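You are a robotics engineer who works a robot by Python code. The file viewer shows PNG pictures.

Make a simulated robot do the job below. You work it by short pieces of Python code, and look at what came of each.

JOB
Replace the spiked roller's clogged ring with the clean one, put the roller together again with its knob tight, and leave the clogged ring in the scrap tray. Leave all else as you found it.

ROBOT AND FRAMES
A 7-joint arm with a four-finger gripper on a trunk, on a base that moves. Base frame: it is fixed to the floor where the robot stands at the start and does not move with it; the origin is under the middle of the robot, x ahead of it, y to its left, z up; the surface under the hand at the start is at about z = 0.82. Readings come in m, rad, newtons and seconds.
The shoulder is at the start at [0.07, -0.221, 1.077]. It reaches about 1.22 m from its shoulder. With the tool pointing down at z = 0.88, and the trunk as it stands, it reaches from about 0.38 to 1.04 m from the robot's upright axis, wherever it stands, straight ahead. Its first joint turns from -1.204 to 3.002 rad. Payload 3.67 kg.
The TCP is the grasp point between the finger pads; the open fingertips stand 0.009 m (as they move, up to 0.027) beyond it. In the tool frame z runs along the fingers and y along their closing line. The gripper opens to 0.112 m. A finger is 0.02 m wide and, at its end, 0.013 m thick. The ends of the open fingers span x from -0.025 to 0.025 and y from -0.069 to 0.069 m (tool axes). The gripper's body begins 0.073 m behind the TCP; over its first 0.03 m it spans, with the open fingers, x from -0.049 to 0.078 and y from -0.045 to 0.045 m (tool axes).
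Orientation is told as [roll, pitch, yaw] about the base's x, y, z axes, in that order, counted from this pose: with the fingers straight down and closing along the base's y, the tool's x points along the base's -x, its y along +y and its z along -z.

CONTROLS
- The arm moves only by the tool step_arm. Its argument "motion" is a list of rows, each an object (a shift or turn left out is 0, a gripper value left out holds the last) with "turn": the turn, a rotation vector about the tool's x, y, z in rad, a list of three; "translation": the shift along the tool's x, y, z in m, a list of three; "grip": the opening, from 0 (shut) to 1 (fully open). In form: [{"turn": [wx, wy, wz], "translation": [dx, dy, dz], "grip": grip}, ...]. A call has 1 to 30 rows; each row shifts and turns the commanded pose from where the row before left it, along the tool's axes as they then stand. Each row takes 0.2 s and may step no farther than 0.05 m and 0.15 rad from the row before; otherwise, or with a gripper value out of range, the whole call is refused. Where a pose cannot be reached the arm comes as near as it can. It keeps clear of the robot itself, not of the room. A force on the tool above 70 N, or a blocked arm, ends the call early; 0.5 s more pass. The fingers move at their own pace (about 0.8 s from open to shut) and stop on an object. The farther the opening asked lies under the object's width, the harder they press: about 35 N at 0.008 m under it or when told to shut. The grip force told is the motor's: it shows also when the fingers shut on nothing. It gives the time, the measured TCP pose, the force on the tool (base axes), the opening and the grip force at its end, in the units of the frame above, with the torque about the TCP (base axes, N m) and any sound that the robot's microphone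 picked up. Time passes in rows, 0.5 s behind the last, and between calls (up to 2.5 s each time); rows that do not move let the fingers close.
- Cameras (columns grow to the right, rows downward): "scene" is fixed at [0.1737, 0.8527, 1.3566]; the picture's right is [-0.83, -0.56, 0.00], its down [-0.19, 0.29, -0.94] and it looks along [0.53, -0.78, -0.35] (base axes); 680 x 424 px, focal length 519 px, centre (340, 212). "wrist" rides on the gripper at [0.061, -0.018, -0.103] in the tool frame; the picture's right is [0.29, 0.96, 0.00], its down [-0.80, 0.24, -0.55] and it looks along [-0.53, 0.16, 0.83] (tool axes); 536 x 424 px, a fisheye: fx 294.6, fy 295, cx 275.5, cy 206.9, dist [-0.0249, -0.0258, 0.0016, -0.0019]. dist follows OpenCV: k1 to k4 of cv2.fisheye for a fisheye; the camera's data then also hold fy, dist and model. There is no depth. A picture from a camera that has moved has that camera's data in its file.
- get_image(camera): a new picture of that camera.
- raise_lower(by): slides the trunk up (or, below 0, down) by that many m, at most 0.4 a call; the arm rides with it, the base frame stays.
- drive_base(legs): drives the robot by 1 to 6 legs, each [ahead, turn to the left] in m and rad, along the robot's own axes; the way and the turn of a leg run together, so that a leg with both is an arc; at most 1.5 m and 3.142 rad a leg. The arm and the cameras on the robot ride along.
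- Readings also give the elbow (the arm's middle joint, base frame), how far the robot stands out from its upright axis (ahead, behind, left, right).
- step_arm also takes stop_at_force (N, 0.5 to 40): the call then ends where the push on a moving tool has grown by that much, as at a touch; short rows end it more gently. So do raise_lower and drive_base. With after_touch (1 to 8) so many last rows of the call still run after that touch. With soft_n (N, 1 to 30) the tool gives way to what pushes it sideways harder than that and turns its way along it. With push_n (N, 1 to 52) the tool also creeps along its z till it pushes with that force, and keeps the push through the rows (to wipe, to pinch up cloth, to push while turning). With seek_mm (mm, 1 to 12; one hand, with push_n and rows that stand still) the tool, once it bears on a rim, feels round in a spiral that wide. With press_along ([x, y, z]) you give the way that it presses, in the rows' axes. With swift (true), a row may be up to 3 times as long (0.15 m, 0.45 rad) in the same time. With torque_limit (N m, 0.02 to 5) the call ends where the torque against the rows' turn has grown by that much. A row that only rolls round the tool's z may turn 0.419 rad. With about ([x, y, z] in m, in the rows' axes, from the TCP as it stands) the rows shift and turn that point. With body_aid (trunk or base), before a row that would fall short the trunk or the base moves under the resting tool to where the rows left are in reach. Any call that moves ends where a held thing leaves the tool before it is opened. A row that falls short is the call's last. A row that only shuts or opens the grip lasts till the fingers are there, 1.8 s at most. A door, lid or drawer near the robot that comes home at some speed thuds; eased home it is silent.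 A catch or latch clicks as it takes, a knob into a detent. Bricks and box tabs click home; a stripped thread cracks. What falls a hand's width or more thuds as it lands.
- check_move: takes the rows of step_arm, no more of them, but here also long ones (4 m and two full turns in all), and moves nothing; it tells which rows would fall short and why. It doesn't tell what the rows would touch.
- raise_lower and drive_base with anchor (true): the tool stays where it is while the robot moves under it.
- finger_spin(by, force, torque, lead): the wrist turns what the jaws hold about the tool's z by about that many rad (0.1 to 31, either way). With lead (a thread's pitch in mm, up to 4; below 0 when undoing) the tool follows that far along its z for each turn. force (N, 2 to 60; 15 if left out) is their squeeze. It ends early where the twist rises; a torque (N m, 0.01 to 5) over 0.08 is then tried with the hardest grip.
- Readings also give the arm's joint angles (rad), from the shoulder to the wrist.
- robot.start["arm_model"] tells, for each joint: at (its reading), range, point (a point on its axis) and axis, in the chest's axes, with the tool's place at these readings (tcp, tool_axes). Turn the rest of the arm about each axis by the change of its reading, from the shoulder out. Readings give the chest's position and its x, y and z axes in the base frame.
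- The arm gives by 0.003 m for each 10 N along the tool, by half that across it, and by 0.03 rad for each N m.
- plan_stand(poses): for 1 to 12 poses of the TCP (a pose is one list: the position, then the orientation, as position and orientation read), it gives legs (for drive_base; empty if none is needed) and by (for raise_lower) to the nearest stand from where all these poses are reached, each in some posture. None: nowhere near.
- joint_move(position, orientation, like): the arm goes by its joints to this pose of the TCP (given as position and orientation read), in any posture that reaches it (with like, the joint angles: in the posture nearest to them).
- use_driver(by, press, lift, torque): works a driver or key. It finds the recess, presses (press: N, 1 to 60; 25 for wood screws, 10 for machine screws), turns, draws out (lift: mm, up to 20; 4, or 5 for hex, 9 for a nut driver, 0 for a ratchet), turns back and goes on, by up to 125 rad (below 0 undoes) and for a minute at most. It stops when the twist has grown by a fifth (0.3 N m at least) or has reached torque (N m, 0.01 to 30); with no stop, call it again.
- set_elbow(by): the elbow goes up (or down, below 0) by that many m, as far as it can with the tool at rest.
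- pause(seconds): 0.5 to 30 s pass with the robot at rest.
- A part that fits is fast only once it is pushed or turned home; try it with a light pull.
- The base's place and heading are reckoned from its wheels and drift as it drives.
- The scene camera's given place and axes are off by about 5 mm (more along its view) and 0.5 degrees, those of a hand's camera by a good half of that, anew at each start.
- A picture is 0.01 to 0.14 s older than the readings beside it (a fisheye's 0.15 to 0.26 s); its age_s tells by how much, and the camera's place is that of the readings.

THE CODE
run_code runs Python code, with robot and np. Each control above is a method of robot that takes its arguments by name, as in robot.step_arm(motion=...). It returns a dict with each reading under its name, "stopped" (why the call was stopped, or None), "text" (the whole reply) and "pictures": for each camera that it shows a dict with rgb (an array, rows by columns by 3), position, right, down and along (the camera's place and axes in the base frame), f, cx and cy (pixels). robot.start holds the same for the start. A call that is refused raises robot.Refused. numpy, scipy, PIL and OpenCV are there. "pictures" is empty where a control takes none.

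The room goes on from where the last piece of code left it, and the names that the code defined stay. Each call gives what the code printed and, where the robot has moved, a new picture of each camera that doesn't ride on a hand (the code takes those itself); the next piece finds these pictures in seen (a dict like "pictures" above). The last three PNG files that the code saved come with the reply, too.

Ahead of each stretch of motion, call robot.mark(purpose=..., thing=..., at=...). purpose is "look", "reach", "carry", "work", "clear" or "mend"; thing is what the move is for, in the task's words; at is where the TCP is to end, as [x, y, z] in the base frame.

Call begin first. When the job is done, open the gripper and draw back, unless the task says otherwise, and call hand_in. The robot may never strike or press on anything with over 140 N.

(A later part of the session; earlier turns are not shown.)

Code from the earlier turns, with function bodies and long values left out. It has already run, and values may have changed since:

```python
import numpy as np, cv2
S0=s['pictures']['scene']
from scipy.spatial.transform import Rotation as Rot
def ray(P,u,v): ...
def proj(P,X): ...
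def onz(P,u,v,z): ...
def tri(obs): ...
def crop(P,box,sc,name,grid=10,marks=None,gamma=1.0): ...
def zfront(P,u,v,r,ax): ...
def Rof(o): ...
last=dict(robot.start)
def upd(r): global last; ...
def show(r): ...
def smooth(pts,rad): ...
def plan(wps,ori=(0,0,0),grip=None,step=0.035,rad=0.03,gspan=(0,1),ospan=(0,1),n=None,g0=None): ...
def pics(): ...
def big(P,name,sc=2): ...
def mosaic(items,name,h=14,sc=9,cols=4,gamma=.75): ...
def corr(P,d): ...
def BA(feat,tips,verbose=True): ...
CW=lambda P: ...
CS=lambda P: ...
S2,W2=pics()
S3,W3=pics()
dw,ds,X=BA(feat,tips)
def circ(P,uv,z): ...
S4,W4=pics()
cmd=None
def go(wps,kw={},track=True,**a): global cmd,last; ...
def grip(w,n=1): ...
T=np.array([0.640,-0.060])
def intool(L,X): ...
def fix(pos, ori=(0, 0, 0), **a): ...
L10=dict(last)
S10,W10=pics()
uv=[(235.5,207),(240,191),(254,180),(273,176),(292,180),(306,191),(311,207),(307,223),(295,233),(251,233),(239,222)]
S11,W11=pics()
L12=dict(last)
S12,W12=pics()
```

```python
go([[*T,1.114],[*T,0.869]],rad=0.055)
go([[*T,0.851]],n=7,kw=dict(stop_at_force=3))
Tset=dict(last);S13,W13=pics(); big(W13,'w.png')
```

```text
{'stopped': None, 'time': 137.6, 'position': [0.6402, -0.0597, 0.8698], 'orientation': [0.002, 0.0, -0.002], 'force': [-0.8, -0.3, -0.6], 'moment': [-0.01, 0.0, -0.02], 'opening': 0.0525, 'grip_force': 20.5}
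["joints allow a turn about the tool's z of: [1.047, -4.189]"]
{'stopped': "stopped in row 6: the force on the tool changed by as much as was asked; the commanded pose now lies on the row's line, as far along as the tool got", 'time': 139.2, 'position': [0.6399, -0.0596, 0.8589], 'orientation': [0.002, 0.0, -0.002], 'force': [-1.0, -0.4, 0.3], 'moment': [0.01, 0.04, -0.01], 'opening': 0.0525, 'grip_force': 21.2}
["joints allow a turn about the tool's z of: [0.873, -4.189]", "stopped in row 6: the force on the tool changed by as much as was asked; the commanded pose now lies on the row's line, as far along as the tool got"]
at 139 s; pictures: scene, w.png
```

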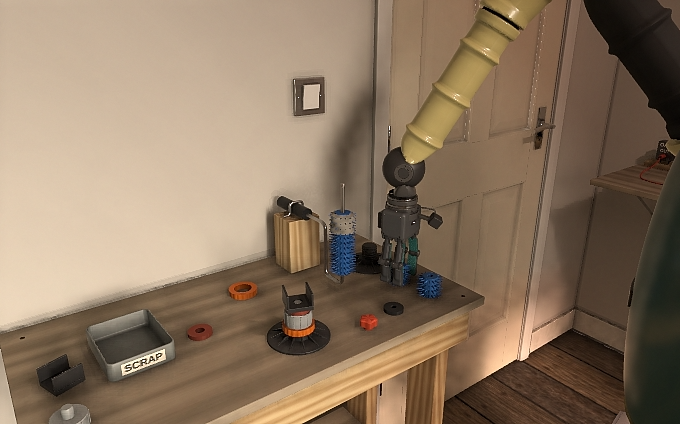

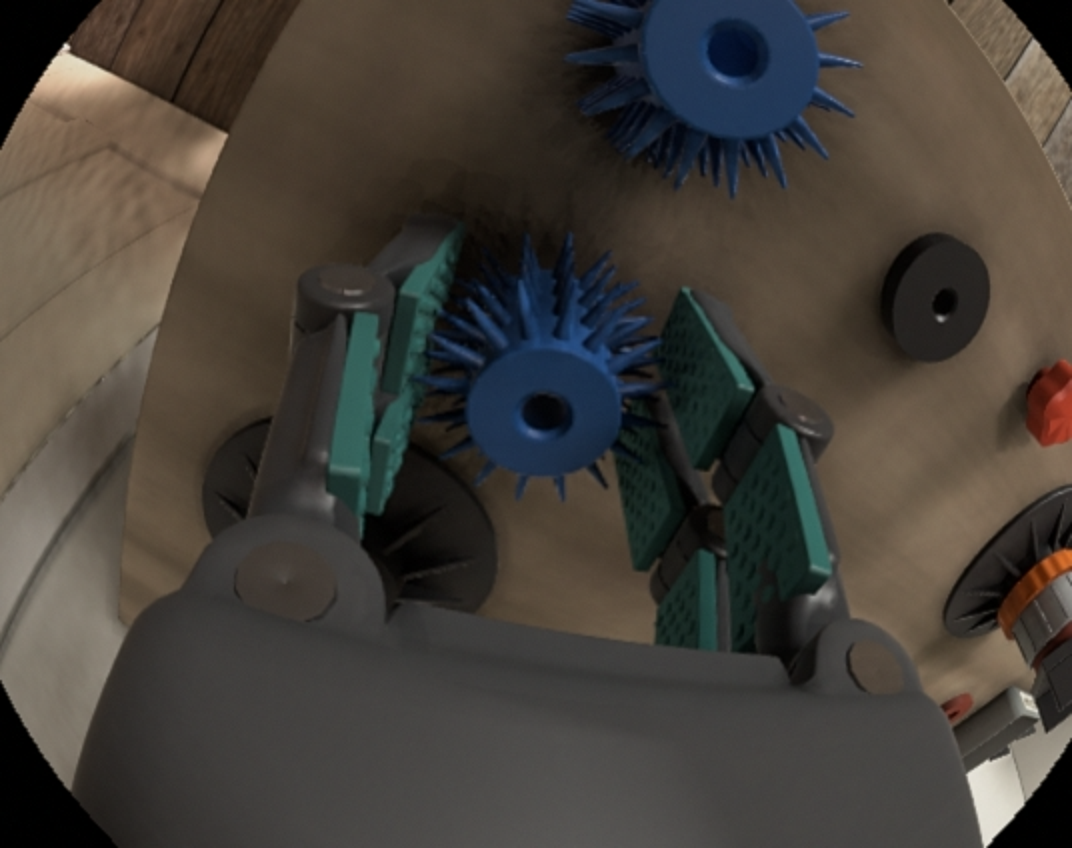

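```python
robot.mark(purpose='clear',thing="the top blue ring",at=[*T,0.92])
grip(0.074)
S13b,W13b=pics(); L13b=dict(last)
A=np.array([0.7150,0.0491])
robot.mark(purpose='reach',thing="the clogged ring",at=[*A,0.999])
go([[*T,1.112],[*A,1.112],[*A,0.999]],rad=[0.06,0.03])
L14=dict(last);S14,W14=pics(); big(W14,'w.png'); crop(S14,(300,120,450,350),5,'a.png'); crop(W14,(195,130,365,330),5,'b.png',gamma=.6)
```

```text
{'stopped': None, 'time': 139.8, 'position': [0.6398, -0.0597, 0.858], 'orientation': [0.004, 0.0, -0.002], 'force': [-0.4, -0.2, 0.3], 'moment': [0.0, -0.02, 0.01], 'opening': 0.0734, 'grip_force': 0.0}
['mean force: [-0.08, -0.03, 0.39]', "joints allow a turn about the tool's z of: [0.873, -4.189]"]
{'stopped': None, 'time': 143.8, 'position': [0.7137, 0.0494, 0.9998], 'orientation': [-0.007, 0.0, 0.0], 'force': [1.0, 0.4, 0.5], 'moment': [-0.01, -0.01, -0.02], 'opening': 0.0739, 'grip_force': 0.0}
["joints allow a turn about the tool's z of: [0.524, -4.189]"]
at 144 s; pictures: scene, w.png, a.png, b.png
```

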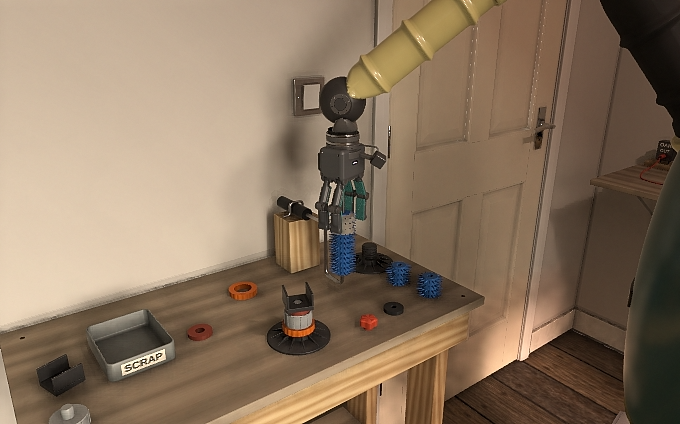

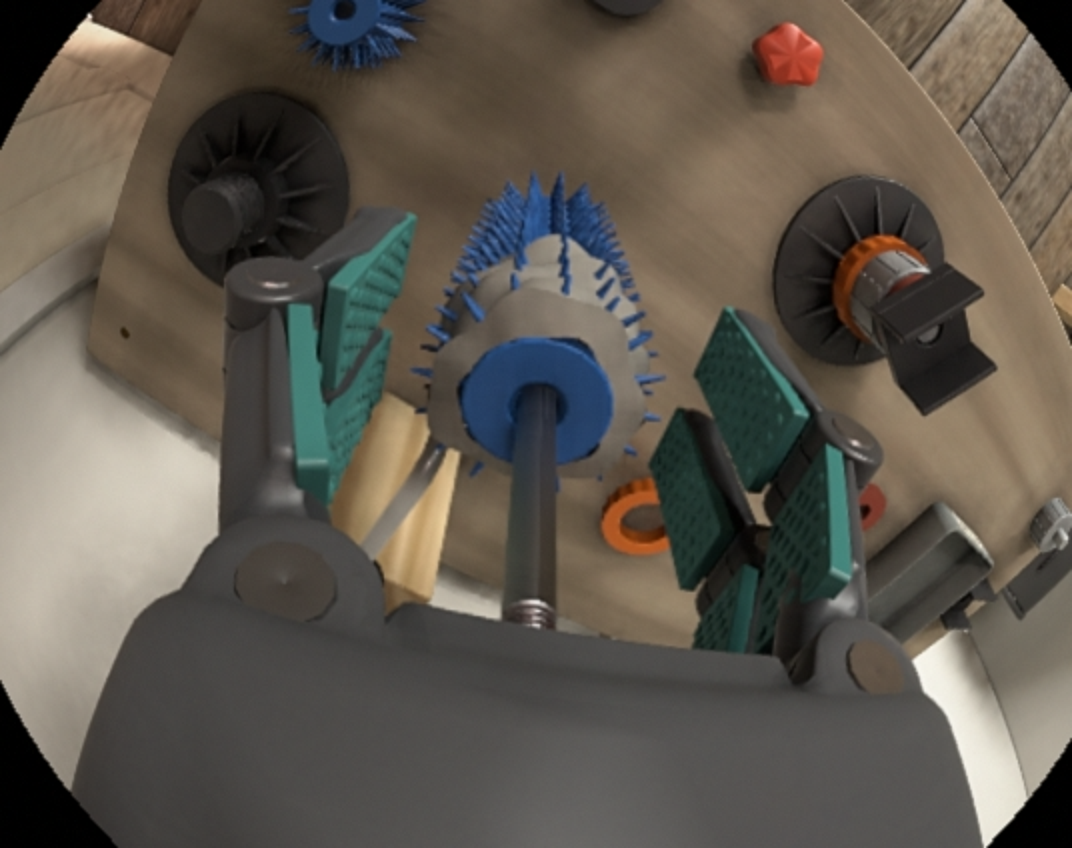

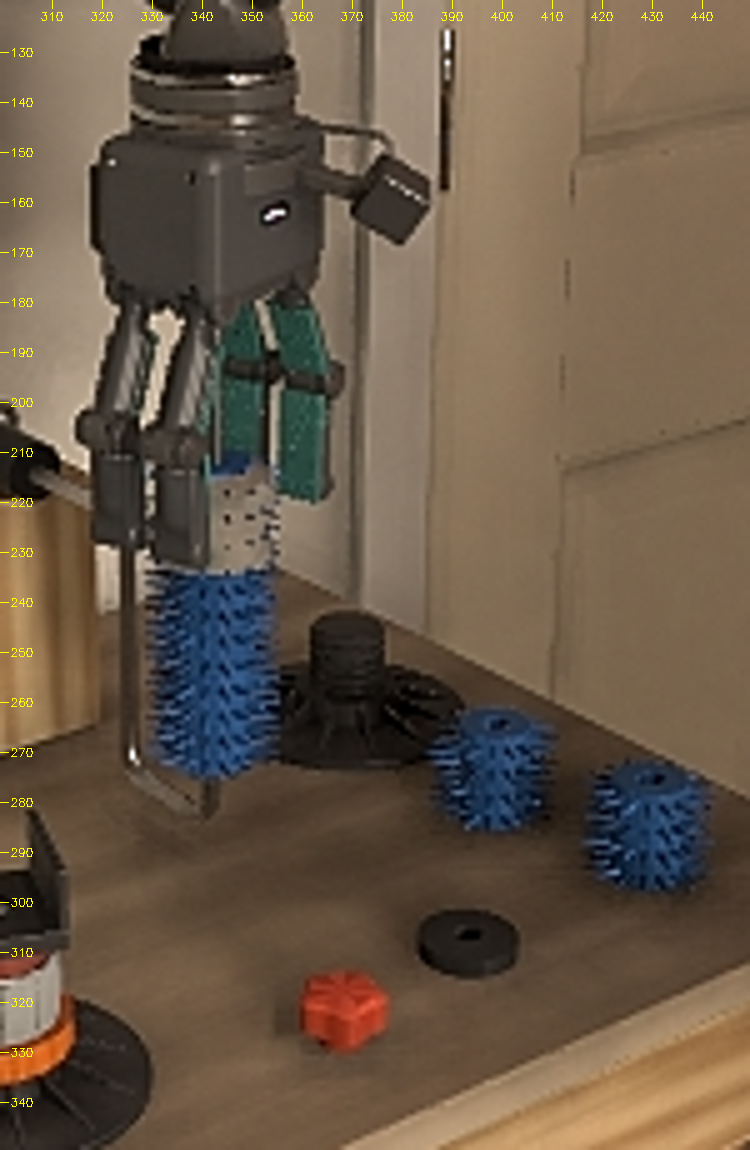

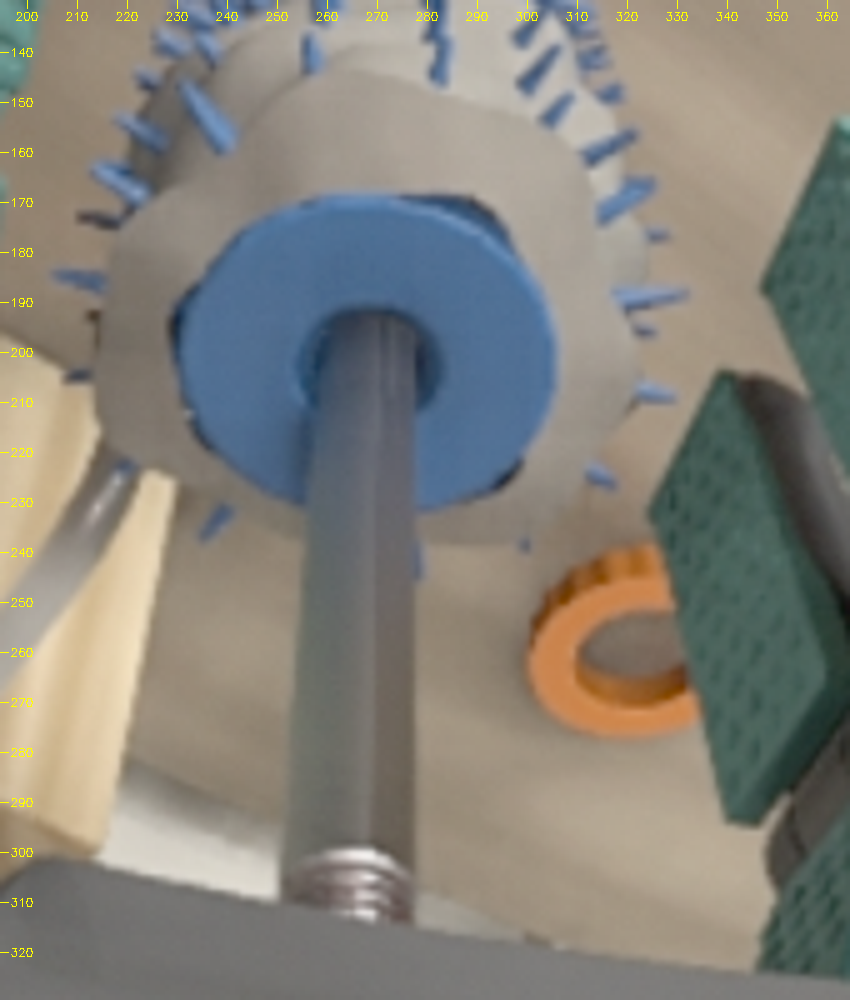

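```python
uv=[(230.5,201),(235,186),(249,173.5),(268,170.3),(287,174),(301,186),(305.5,201),(302,217),(290,227.5),(247,227),(234.5,215)]
for z in (1.0005,1.0015,1.0025):
    c,e=circ(CW(W14),uv,z); print(z,c,e,intool(L14,[c[0],c[1],z]))
uvh=[(233.5,206),(238,190),(252,178.5),(271.3,174.5),(290,178.5),(304,190),(309.5,206),(305,222),(293,232.5),(271,237.5),(249,232),(237,221)]
for zt in(-0.005,-0.006,-0.007):
    c,e=circ(CW(W12),uvh,L12['position'][2]-zt); print('held',c,e,intool(L12,[c[0],c[1],L12['position'][2]-zt]))
crop(W2,(395,205,490,305),10,'a.png',gamma=.7)
for z in (0.85,0.855,0.86):
    cs=np.array([onz(CS(S0),u,v,z) for u,v in[(85.5,327),(146,307),(175.5,341),(108,366)]]);print(z,cs.round(3).tolist(),cs.mean(0).round(3))
print([onz(CS(S0),u,v,.82).round(3) for u,v in[(110,382.5),(176,359)]])
```

```text
1.0005 [0.7146 0.049  0.0156] 0.0003 [-0.0009 -0.0004 -0.0007]
1.0015 [0.714  0.0489 0.0154] 0.0003 [-0.0003 -0.0005 -0.0017]
1.0025 [0.7134 0.0487 0.0153] 0.0003 [ 0.0003 -0.0007 -0.0027]
held [0.7153 0.0506 0.0155] 0.0003 [-0.0017  0.0012 -0.005 ]
held [0.7146 0.0504 0.0154] 0.0003 [-0.001  0.001 -0.006]
held [0.714  0.0502 0.0152] 0.0003 [-0.0004  0.0008 -0.007 ]
0.85 [[0.985, 0.452, 0.85], [0.956, 0.349, 0.85], [0.821, 0.39, 0.85], [0.853, 0.493, 0.85]] [0.904 0.421 0.85 ]
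0.855 [[0.977, 0.456, 0.855], [0.949, 0.354, 0.855], [0.815, 0.394, 0.855], [0.846, 0.497, 0.855]] [0.897 0.425 0.855]
0.86 [[0.969, 0.46, 0.86], [0.941, 0.359, 0.86], [0.808, 0.399, 0.86], [0.839, 0.5, 0.86]] [0.889 0.429 0.86 ]
[array([0.852, 0.495, 0.82 ]), array([0.816, 0.396, 0.82 ])]
at 144 s; pictures: a.png
```

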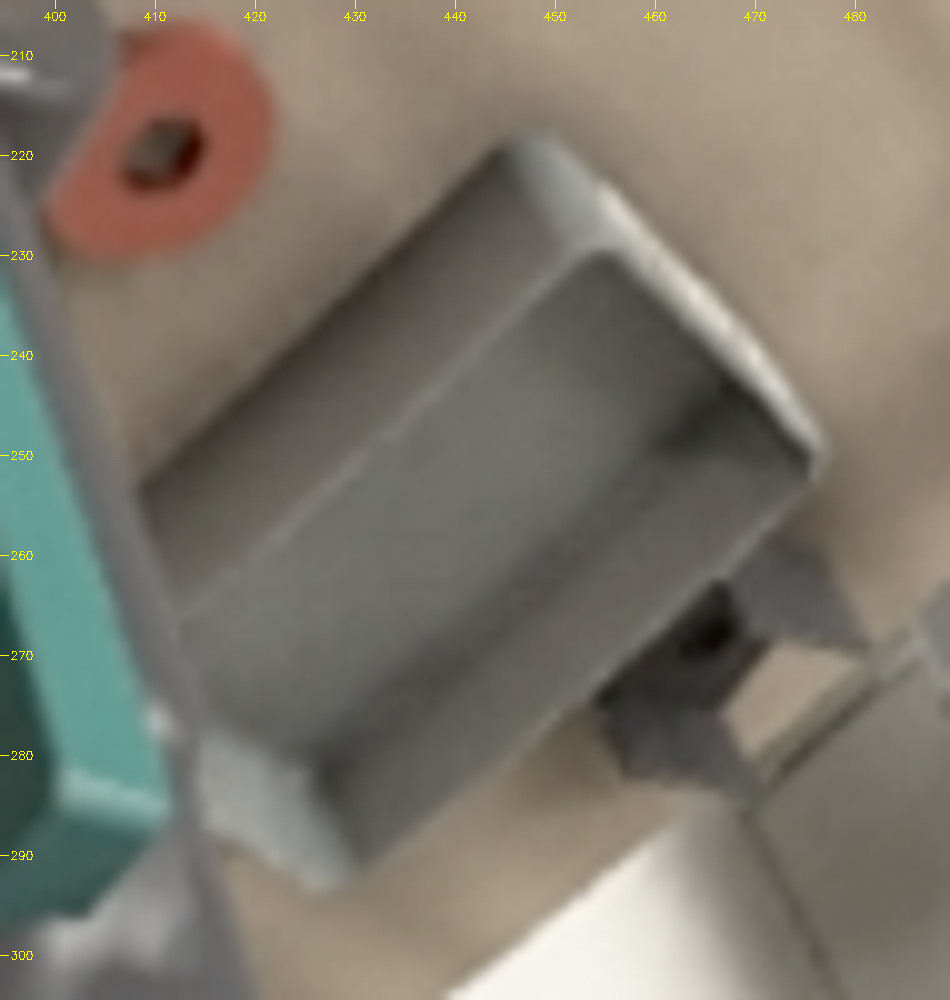

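```python
p=np.array(last['position'])
fix(p+[-0.0003,-0.0013,-0.0005],grip=0.061,n=2)
grip(0.046)
L15=dict(last);S15,W15=pics(); crop(W15,(195,130,365,330),5,'a.png',gamma=.6)
def chk(pos,ori):
    Ra=Rof(last['orientation']);p0=np.array(last['position'])
    up=np.array([0,0,1.115-p0[2]])
    rows=[{'translation':(Ra.T@up).tolist()},{'translation':(Ra.T@(np.array(pos)-p0-up)).tolist(),'turn':Rot.from_matrix(Ra.T@Rof(ori)).as_rotvec().tolist()}]
    print(pos,ori,robot.check_move(motion=rows)['text'])
chk([0.898,0.425,0.862],(0,0,1.267))
chk([0.875,0.42,0.862],(0,0,1.267))
chk([0.862,0.425,0.862],(0,0,-0.3))
```

```text
{'stopped': None, 'time': 144.7, 'position': [0.7146, 0.0481, 0.9991], 'orientation': [-0.003, 0.003, 0.003], 'force': [0.6, -0.3, 0.6], 'moment': [-0.01, -0.01, -0.02], 'opening': 0.0609, 'grip_force': 0.1}
["joints allow a turn about the tool's z of: [0.524, -4.189]"]
{'stopped': None, 'time': 145.4, 'position': [0.7146, 0.0481, 0.9987], 'orientation': [0.003, -0.001, 0.003], 'force': [-0.6, 1.0, 1.7], 'moment': [-0.06, 0.01, -0.01], 'opening': 0.0526, 'grip_force': 23.9}
['mean force: [0.12, 0.4, 0.23]', "joints allow a turn about the tool's z of: [0.524, -4.189]"]
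[0.898, 0.425, 0.862] (0, 0, 1.267) would fall short: row 2 (row 2: joint 2 at its end (1 is at the shoulder); short by 0.081 m and 0.209 rad; no clear posture reaches the last pose from here; it does with the base 0.2 m ahead and 0.0 to the left; with body_aid the robot looks for a place from which the rows are in reach)
[0.875, 0.42, 0.862] (0, 0, 1.267) would fall short: row 2 (row 2: joint 2 at its end (1 is at the shoulder); short by 0.057 m and 0.14 rad; no clear posture reaches the last pose from here; it does with the base 0.2 m ahead and 0.0 to the left; it does with the tool turned by [0.244, -0.471, 0.0] rad about the base axes; with body_aid the robot looks for a place from which the rows are in reach)
[0.862, 0.425, 0.862] (0, 0, -0.3) would fall short: row 2 (row 2: joint 2 at its end (1 is at the shoulder); short by 0.054 m and 0.035 rad; no clear posture reaches the last pose from here; it does with the base 0.2 m ahead and 0.0 to the left; it does with the tool turned by [0.506, -0.157, 0.0] rad about the base axes; with body_aid the robot looks for a place from which the rows are in reach)
at 145 s; pictures: scene, a.png
```

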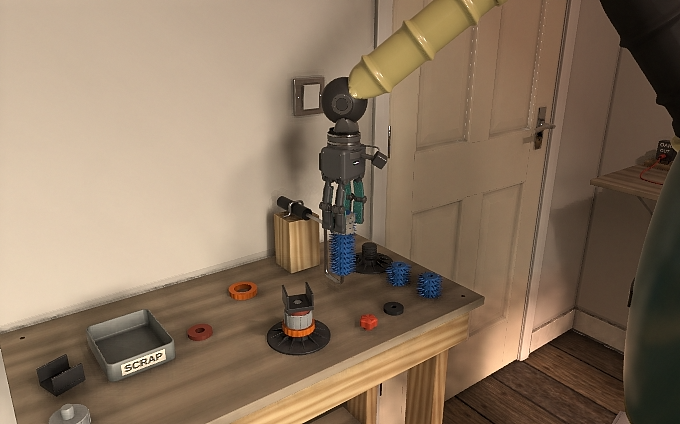

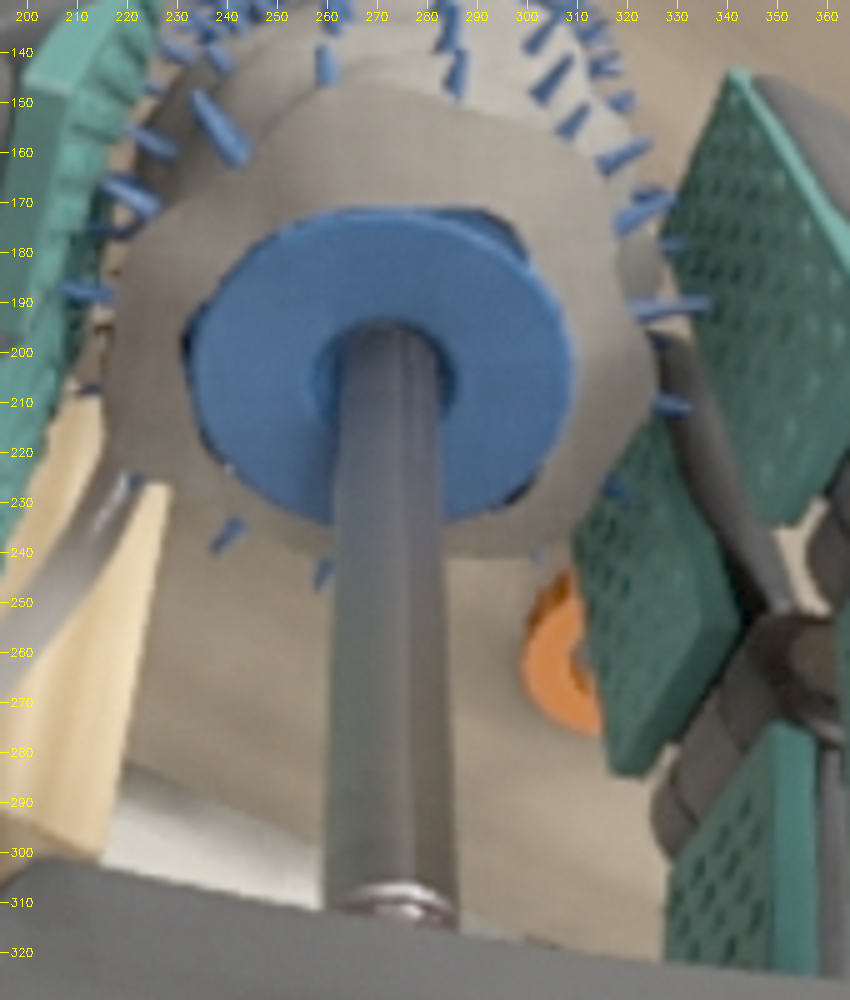

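```python
robot.mark(purpose='carry',thing="the clogged ring, to the scrap tray",at=[0.898,0.425,0.864])
c0=cmd[0].copy()
r=go([[c0[0],c0[1]+0.0002,1.118]],step=0.018)
L16=dict(last);S16,W16=pics(); crop(S16,(300,110,390,290),6,'c.png'); big(W16,'w.png')
print(robot.plan_stand(poses=[[0.898,0.425,0.862,0,0,1.267],[0.898,0.425,0.95,0,0,1.267],[0.715,0.049,1.12,0,0,0],[0.715,0.049,1.0,0,0,0],[0.564,-0.05,0.858,0,0,0],[0.6,0.13,0.852,0,0,0]]))
```

```text
{'stopped': None, 'time': 147.7, 'position': [0.7138, 0.048, 1.1183], 'orientation': [0.005, -0.001, 0.003], 'force': [-0.8, 1.0, -0.8], 'moment': [-0.03, 0.01, 0.0], 'opening': 0.0526, 'grip_force': 24.5}
["joints allow a turn about the tool's z of: [0.698, -4.189]"]
{'stopped': None, 'text': 'legs: [[0.0, 1.107], [0.3354, 0.0], [0.0, -1.107]]\nby: -0.1', 'legs': [[0.0, 1.107], [0.3354, 0.0], [0.0, -1.107]], 'by': -0.1, 'pictures': {}}
at 148 s; pictures: scene, c.png, w.png
```

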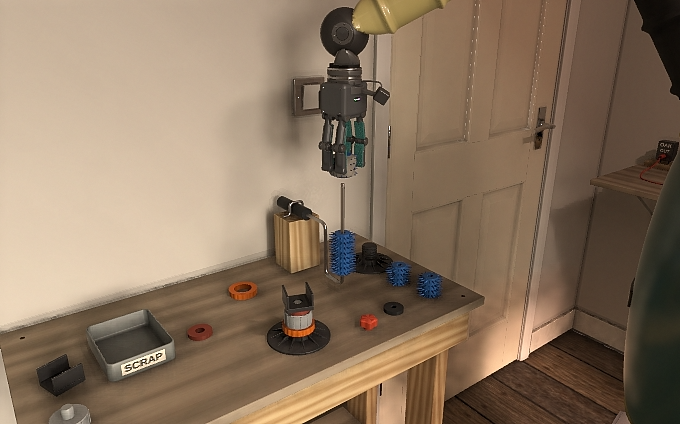

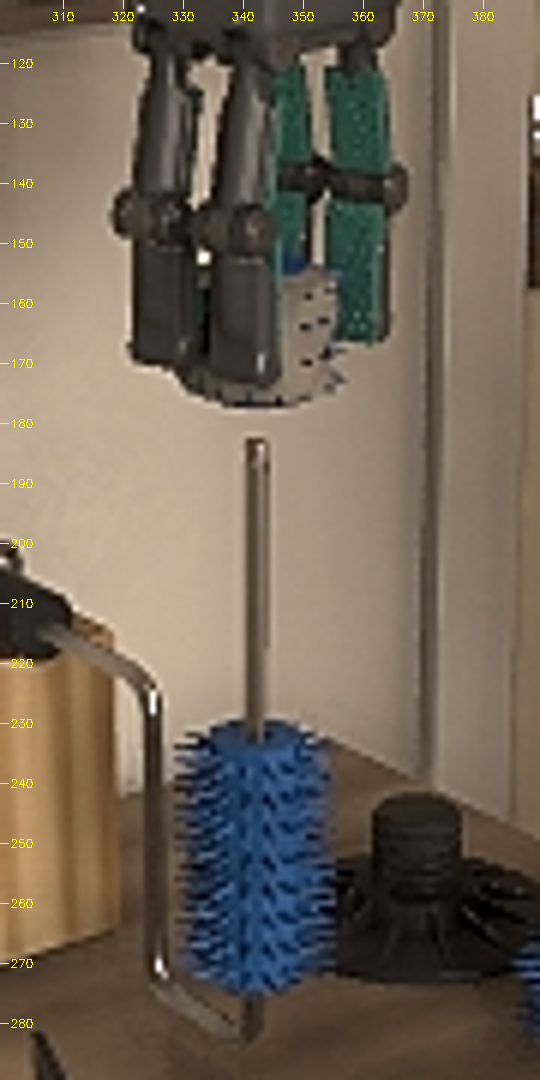

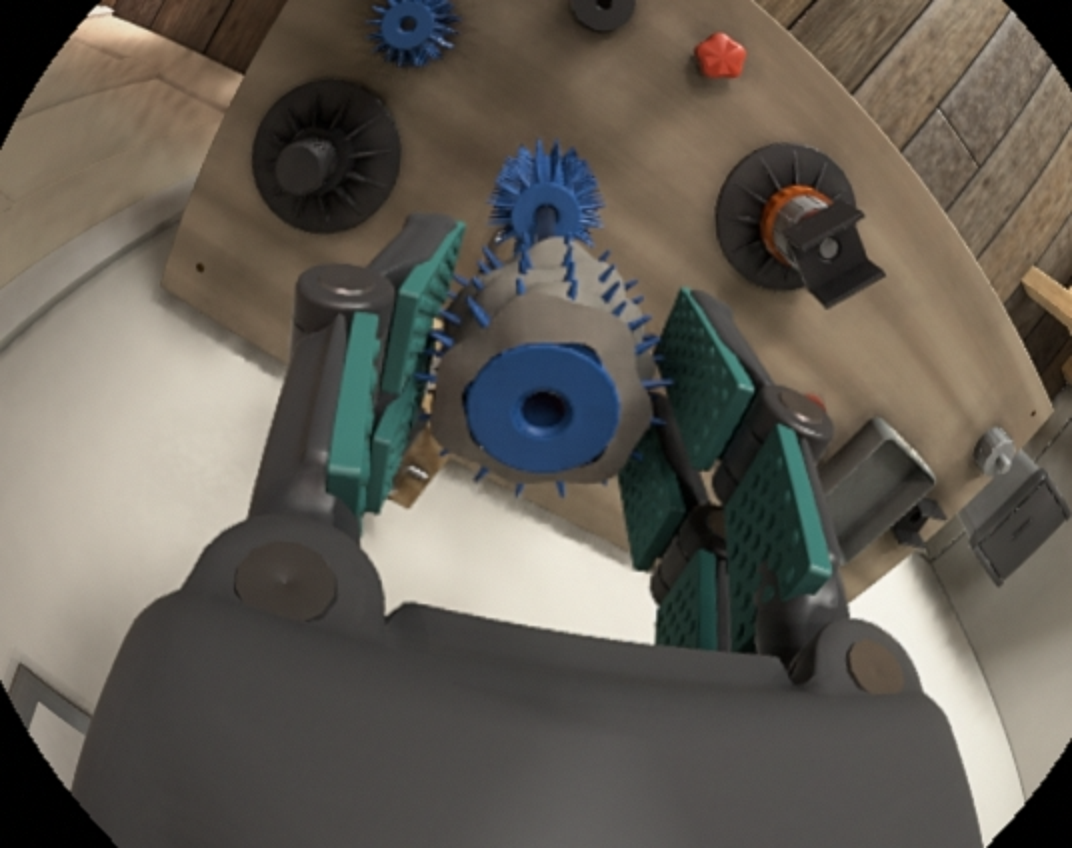

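```python
def chkpath(poses,th):
    Rz=Rot.from_euler('z',-th).as_matrix()
    Ra=Rof(last['orientation']);p0=np.array(last['position']);rows=[]
    for pos,yaw in poses:
        p=Rz@np.array(pos);R=Rz@Rof((0,0,yaw))
        rows.append({'translation':(Ra.T@(p-p0)).tolist(),'turn':Rot.from_matrix(Ra.T@R).as_rotvec().tolist()});Ra=R;p0=p
    print(th,robot.check_move(motion=rows)['text'])
for th in(0.4,0.5,0.6):
  for tx,ty in((0.898,0.425),(0.89,0.427)):
    chkpath([([tx,ty,0.95],1.267),([tx,ty,0.86],1.267),([tx,ty,0.97],1.267),([0.58,0.2,1.0],0.6),([0.564,-0.05,0.95],0),([0.564,-0.05,0.858],0),([0.564,-0.05,1.12],0),([0.715,0.049,1.12],0),([0.715,0.049,1.0],0)],th)
crop(W3,(130,170,400,330),4,'a.png',grid=20); crop(W4,(0,100,320,340),4,'b.png',grid=20)
```

```text
0.4 every row is in reach
0.4 every row is in reach
0.5 every row is in reach
0.5 every row is in reach
0.6 every row is in reach
0.6 every row is in reach
at 148 s; pictures: scene, a.png, b.png
```

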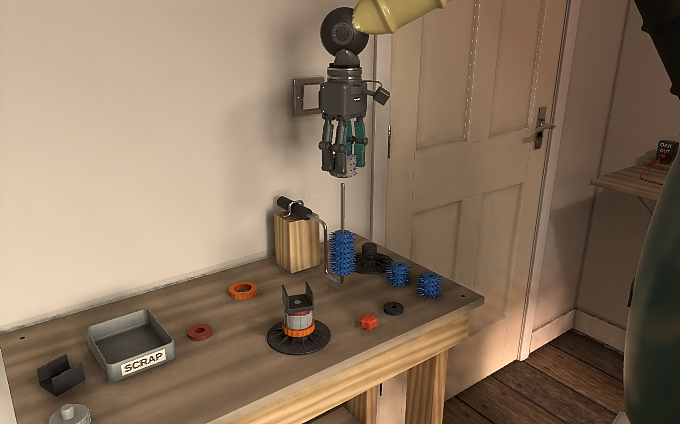

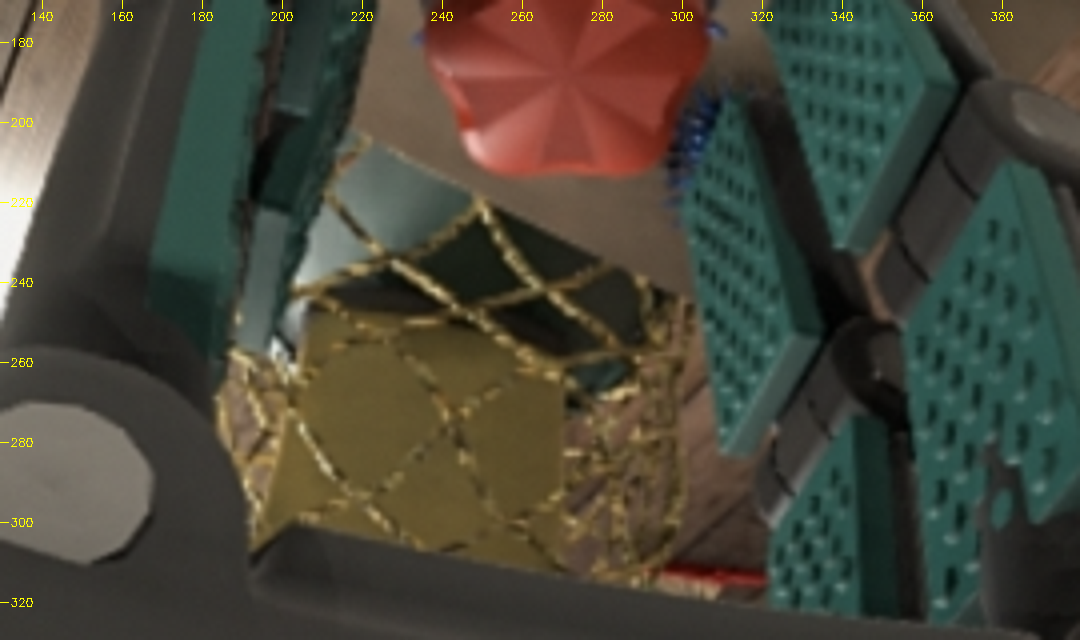

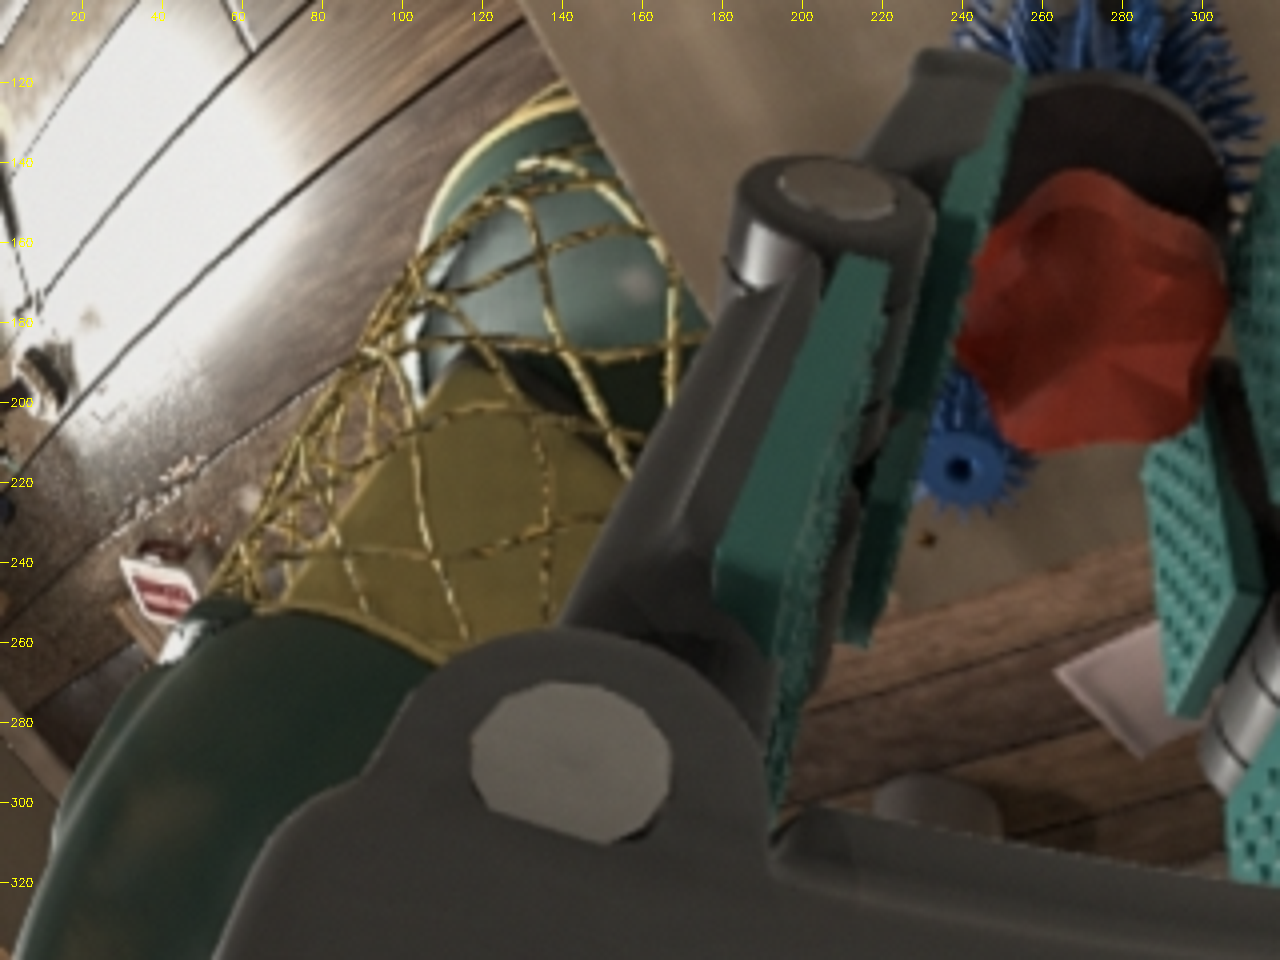

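```python
robot.mark(purpose='carry',thing="the clogged ring, to the scrap tray",at=[0.895,0.425,0.864])
r=upd(robot.drive_base(legs=[[0.0,0.45]])); print(r['text']); cmd=None
L17=dict(last);S17,W17=pics(); big(W17,'w.png')
for n in X: print(n,proj(CW(W17),X[n]).round(1))
```

```text
time: 149.4
position: [0.6285, 0.3441, 1.1178]
orientation: [0.003, -0.003, 0.439]
force: [-0.7, -0.1, -1.3]
moment: [-0.01, 0.01, -0.02]
opening: 0.0526
grip_force: 24.6
joint angles: [2.698, -0.096, 0.436, 1.613, -0.115, -1.087, 0.485]
elbow: [0.3582, -0.0066, 1.5281]
trunk travel left (down, up): [-0.525, 0.315]
robot x, y, heading: [0.0019, -0.0005, 0.435]
stands out: [0.779, 0.28, 0.3, 0.3]
chest position: [-0.0, -0.0003, 1.0766]
chest axes: [[0.9067, 0.4217, -0.0002], [-0.4217, 0.9067, 0.0007], [0.0005, -0.0005, 1.0]]
knob [[-27.1  56.9]]
post [[23.3 10.7]]
pin [[161.7  69.8]]
h1 [[ 1.  41.8]]
h2 [[347.7 241.7]]
orange [[ 87.8 144.5]]
clean [[102.4 -73.1]]
h3 [[130.  -94.3]]
red [[172.6 178.2]]
at 149 s; pictures: scene, w.png
```

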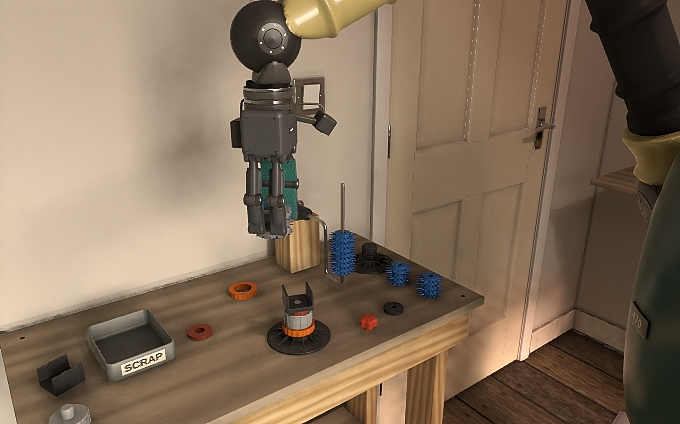

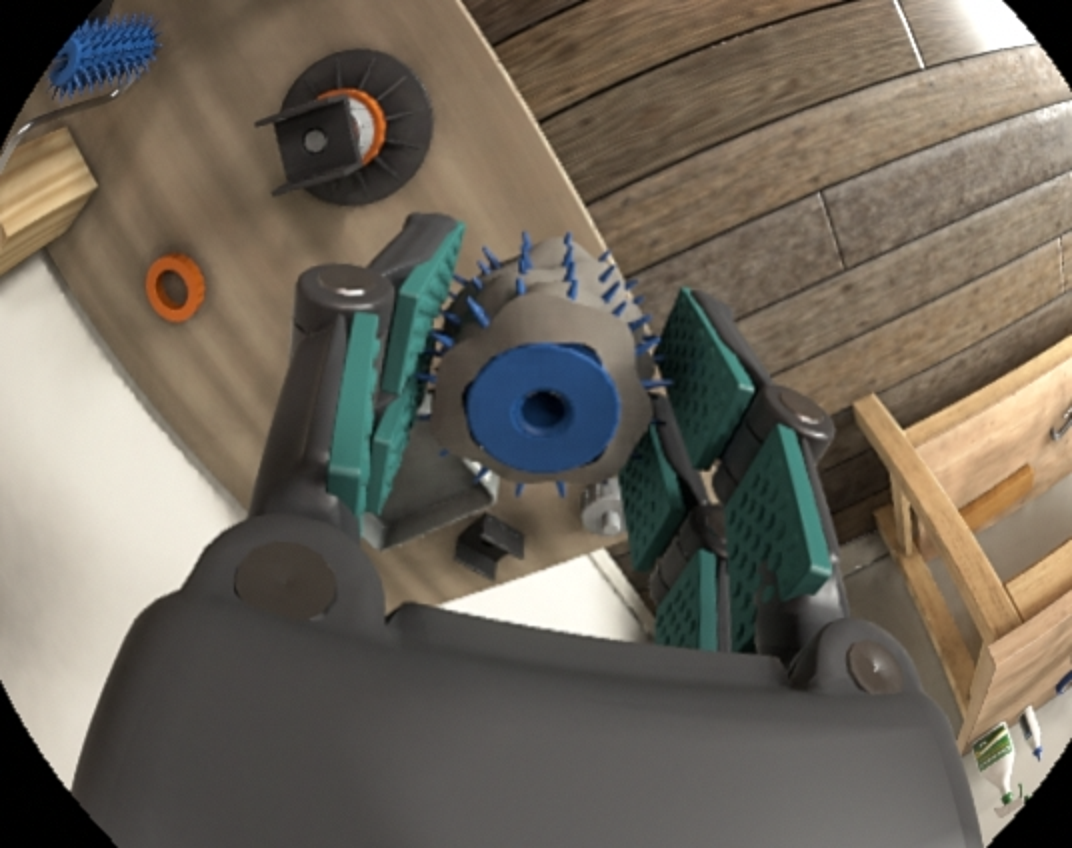

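```python
TR=np.array([0.893,0.423])
go([[*TR,1.04],[*TR,0.925]],ori=(0,0,1.267),rad=0.08,ospan=(0,0.8))
L18=dict(last);S18,W18=pics(); big(W18,'w.png'); crop(S18,(50,200,230,400),5,'a.png')
```

```text
{'stopped': None, 'time': 152.8, 'position': [0.8904, 0.4243, 0.9232], 'orientation': [0.003, 0.002, 1.266], 'force': [-0.6, -0.1, 0.1], 'moment': [0.0, -0.01, 0.04], 'opening': 0.0526, 'grip_force': 24.2}
["joints allow a turn about the tool's z of: [3.665, -2.793]"]
at 153 s; pictures: scene, w.png, a.png
```

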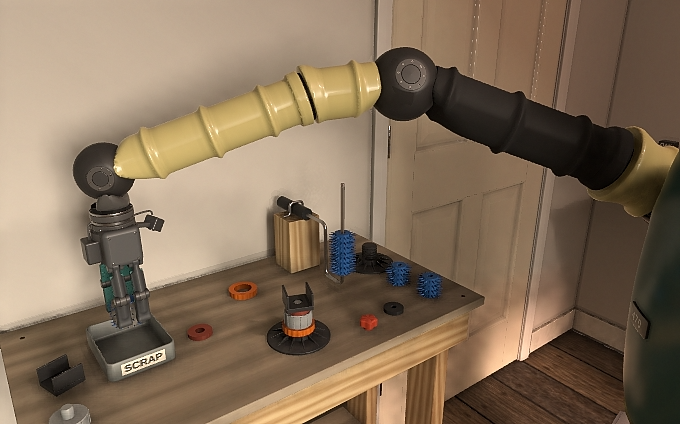

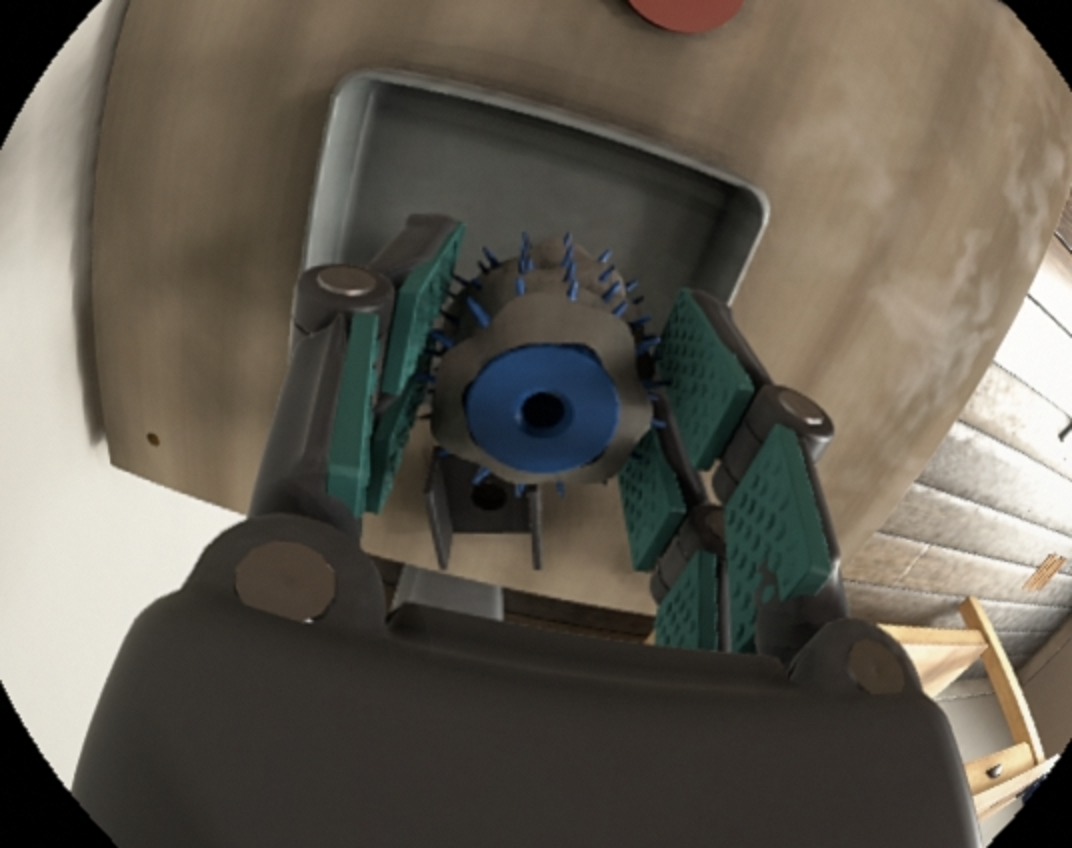

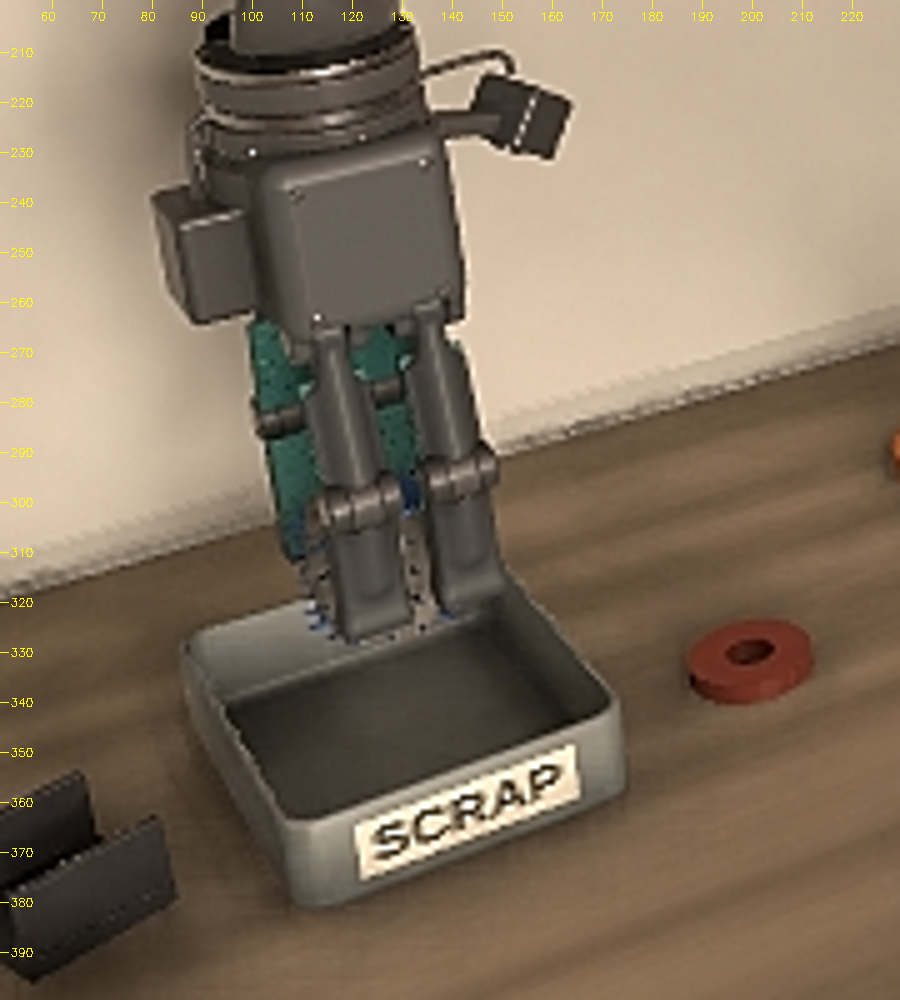

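```python
print(last['elbow'])
rim=[onz(CW(W18),u,v,0.854) for u,v in[(168,46),(154,130),(190,34.5),(270,52),(370,90),(383,110),(367,150)]]
for p in rim: print(p.round(3),intool(L18,p))
```

```text
[0.5702, 0.0839, 1.2614]
[0.951 0.359 0.854] [ 0.0438 -0.0778  0.0691]
[0.967 0.413 0.854] [-0.0121 -0.0767  0.0689]
[0.937 0.354 0.854] [ 0.053  -0.066   0.0691]
[0.891 0.368 0.854] [ 0.0534 -0.0179  0.0693]
[0.831 0.388 0.854] [0.0519 0.0458 0.0694]
[0.821 0.401 0.854] [0.0432 0.0591 0.0695]
[0.828 0.429 0.854] [0.0142 0.0603 0.0694]
at 153 s; pictures: none, as the robot has not moved
```

```python
TR2=TR+[0.004,-0.001]
go([[*TR2,0.875]],ori=(0,0,1.267),step=0.018)
go([[*TR2,0.855]],ori=(0,0,1.267),n=7,kw=dict(stop_at_force=3))
L19=dict(last);S19,W19=pics(); big(W19,'w.png')
```

```text
{'stopped': None, 'time': 154.1, 'position': [0.8957, 0.4217, 0.8731], 'orientation': [0.003, 0.002, 1.264], 'force': [-0.3, 1.0, -1.8], 'moment': [0.03, 0.0, 0.02], 'opening': 0.0526, 'grip_force': 24.4}
["joints allow a turn about the tool's z of: [3.665, -2.793]"]
{'stopped': "stopped in row 5: the force on the tool changed by as much as was asked; the commanded pose now lies on the row's line, as far along as the tool got", 'time': 155.7, 'position': [0.8963, 0.4203, 0.8642], 'orientation': [0.003, 0.002, 1.264], 'force': [-0.7, 0.3, -0.9], 'moment': [0.03, -0.03, 0.01], 'opening': 0.0526, 'grip_force': 24.2}
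["joints allow a turn about the tool's z of: [3.665, -2.793]", "stopped in row 5: the force on the tool changed by as much as was asked; the commanded pose now lies on the row's line, as far along as the tool got"]
at 156 s; pictures: scene, w.png
```

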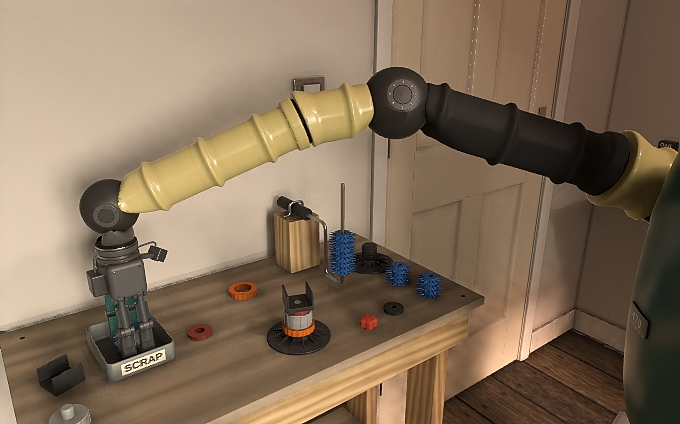

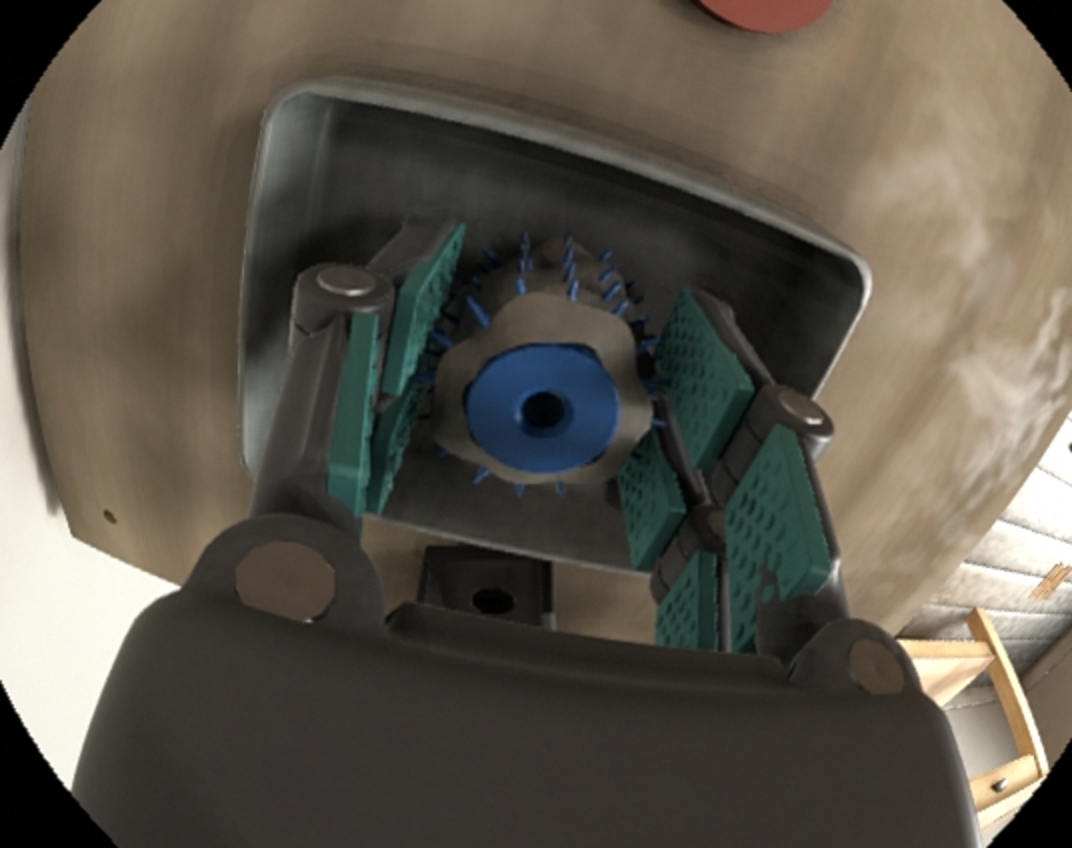

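```python
robot.mark(purpose='clear',thing="the clogged ring",at=[*TR2,0.95])
grip(0.068)
N=np.array([0.564,-0.050])
robot.mark(purpose='reach',thing="the clean ring",at=[*N,0.859])
go([[*TR2,1.01],[0.575,0.22,1.01],[*N,0.99],[*N,0.925]],rad=[0.06,0.12,0.05],ospan=(0.12,0.8),grip=0.076,gspan=(0.3,0.7),step=0.04)
L20=dict(last);S20,W20=pics(); big(W20,'w.png'); print(last['joint angles'],last['elbow'])
```

```text
{'stopped': None, 'time': 156.2, 'position': [0.8945, 0.4216, 0.8641], 'orientation': [0.003, 0.002, 1.264], 'force': [0.1, -0.2, 0.6], 'moment': [0.05, -0.02, -0.03], 'opening': 0.0681, 'grip_force': 0.0}
['mean force: [-0.11, -0.07, -0.49]', "joints allow a turn about the tool's z of: [3.665, -2.793]"]
{'stopped': None, 'time': 162.4, 'position': [0.5674, -0.0512, 0.9247], 'orientation': [0.0, 0.0, 0.004], 'force': [0.2, -0.2, -0.4], 'moment': [0.01, -0.02, -0.02], 'opening': 0.0761, 'grip_force': 0.0}
["joints allow a turn about the tool's z of: [1.396, -4.363]"]
[2.847, 0.037, -0.145, 2.396, 0.016, -0.45, 0.267] [0.3328, -0.1134, 1.5609]
at 162 s; pictures: scene, w.png
```

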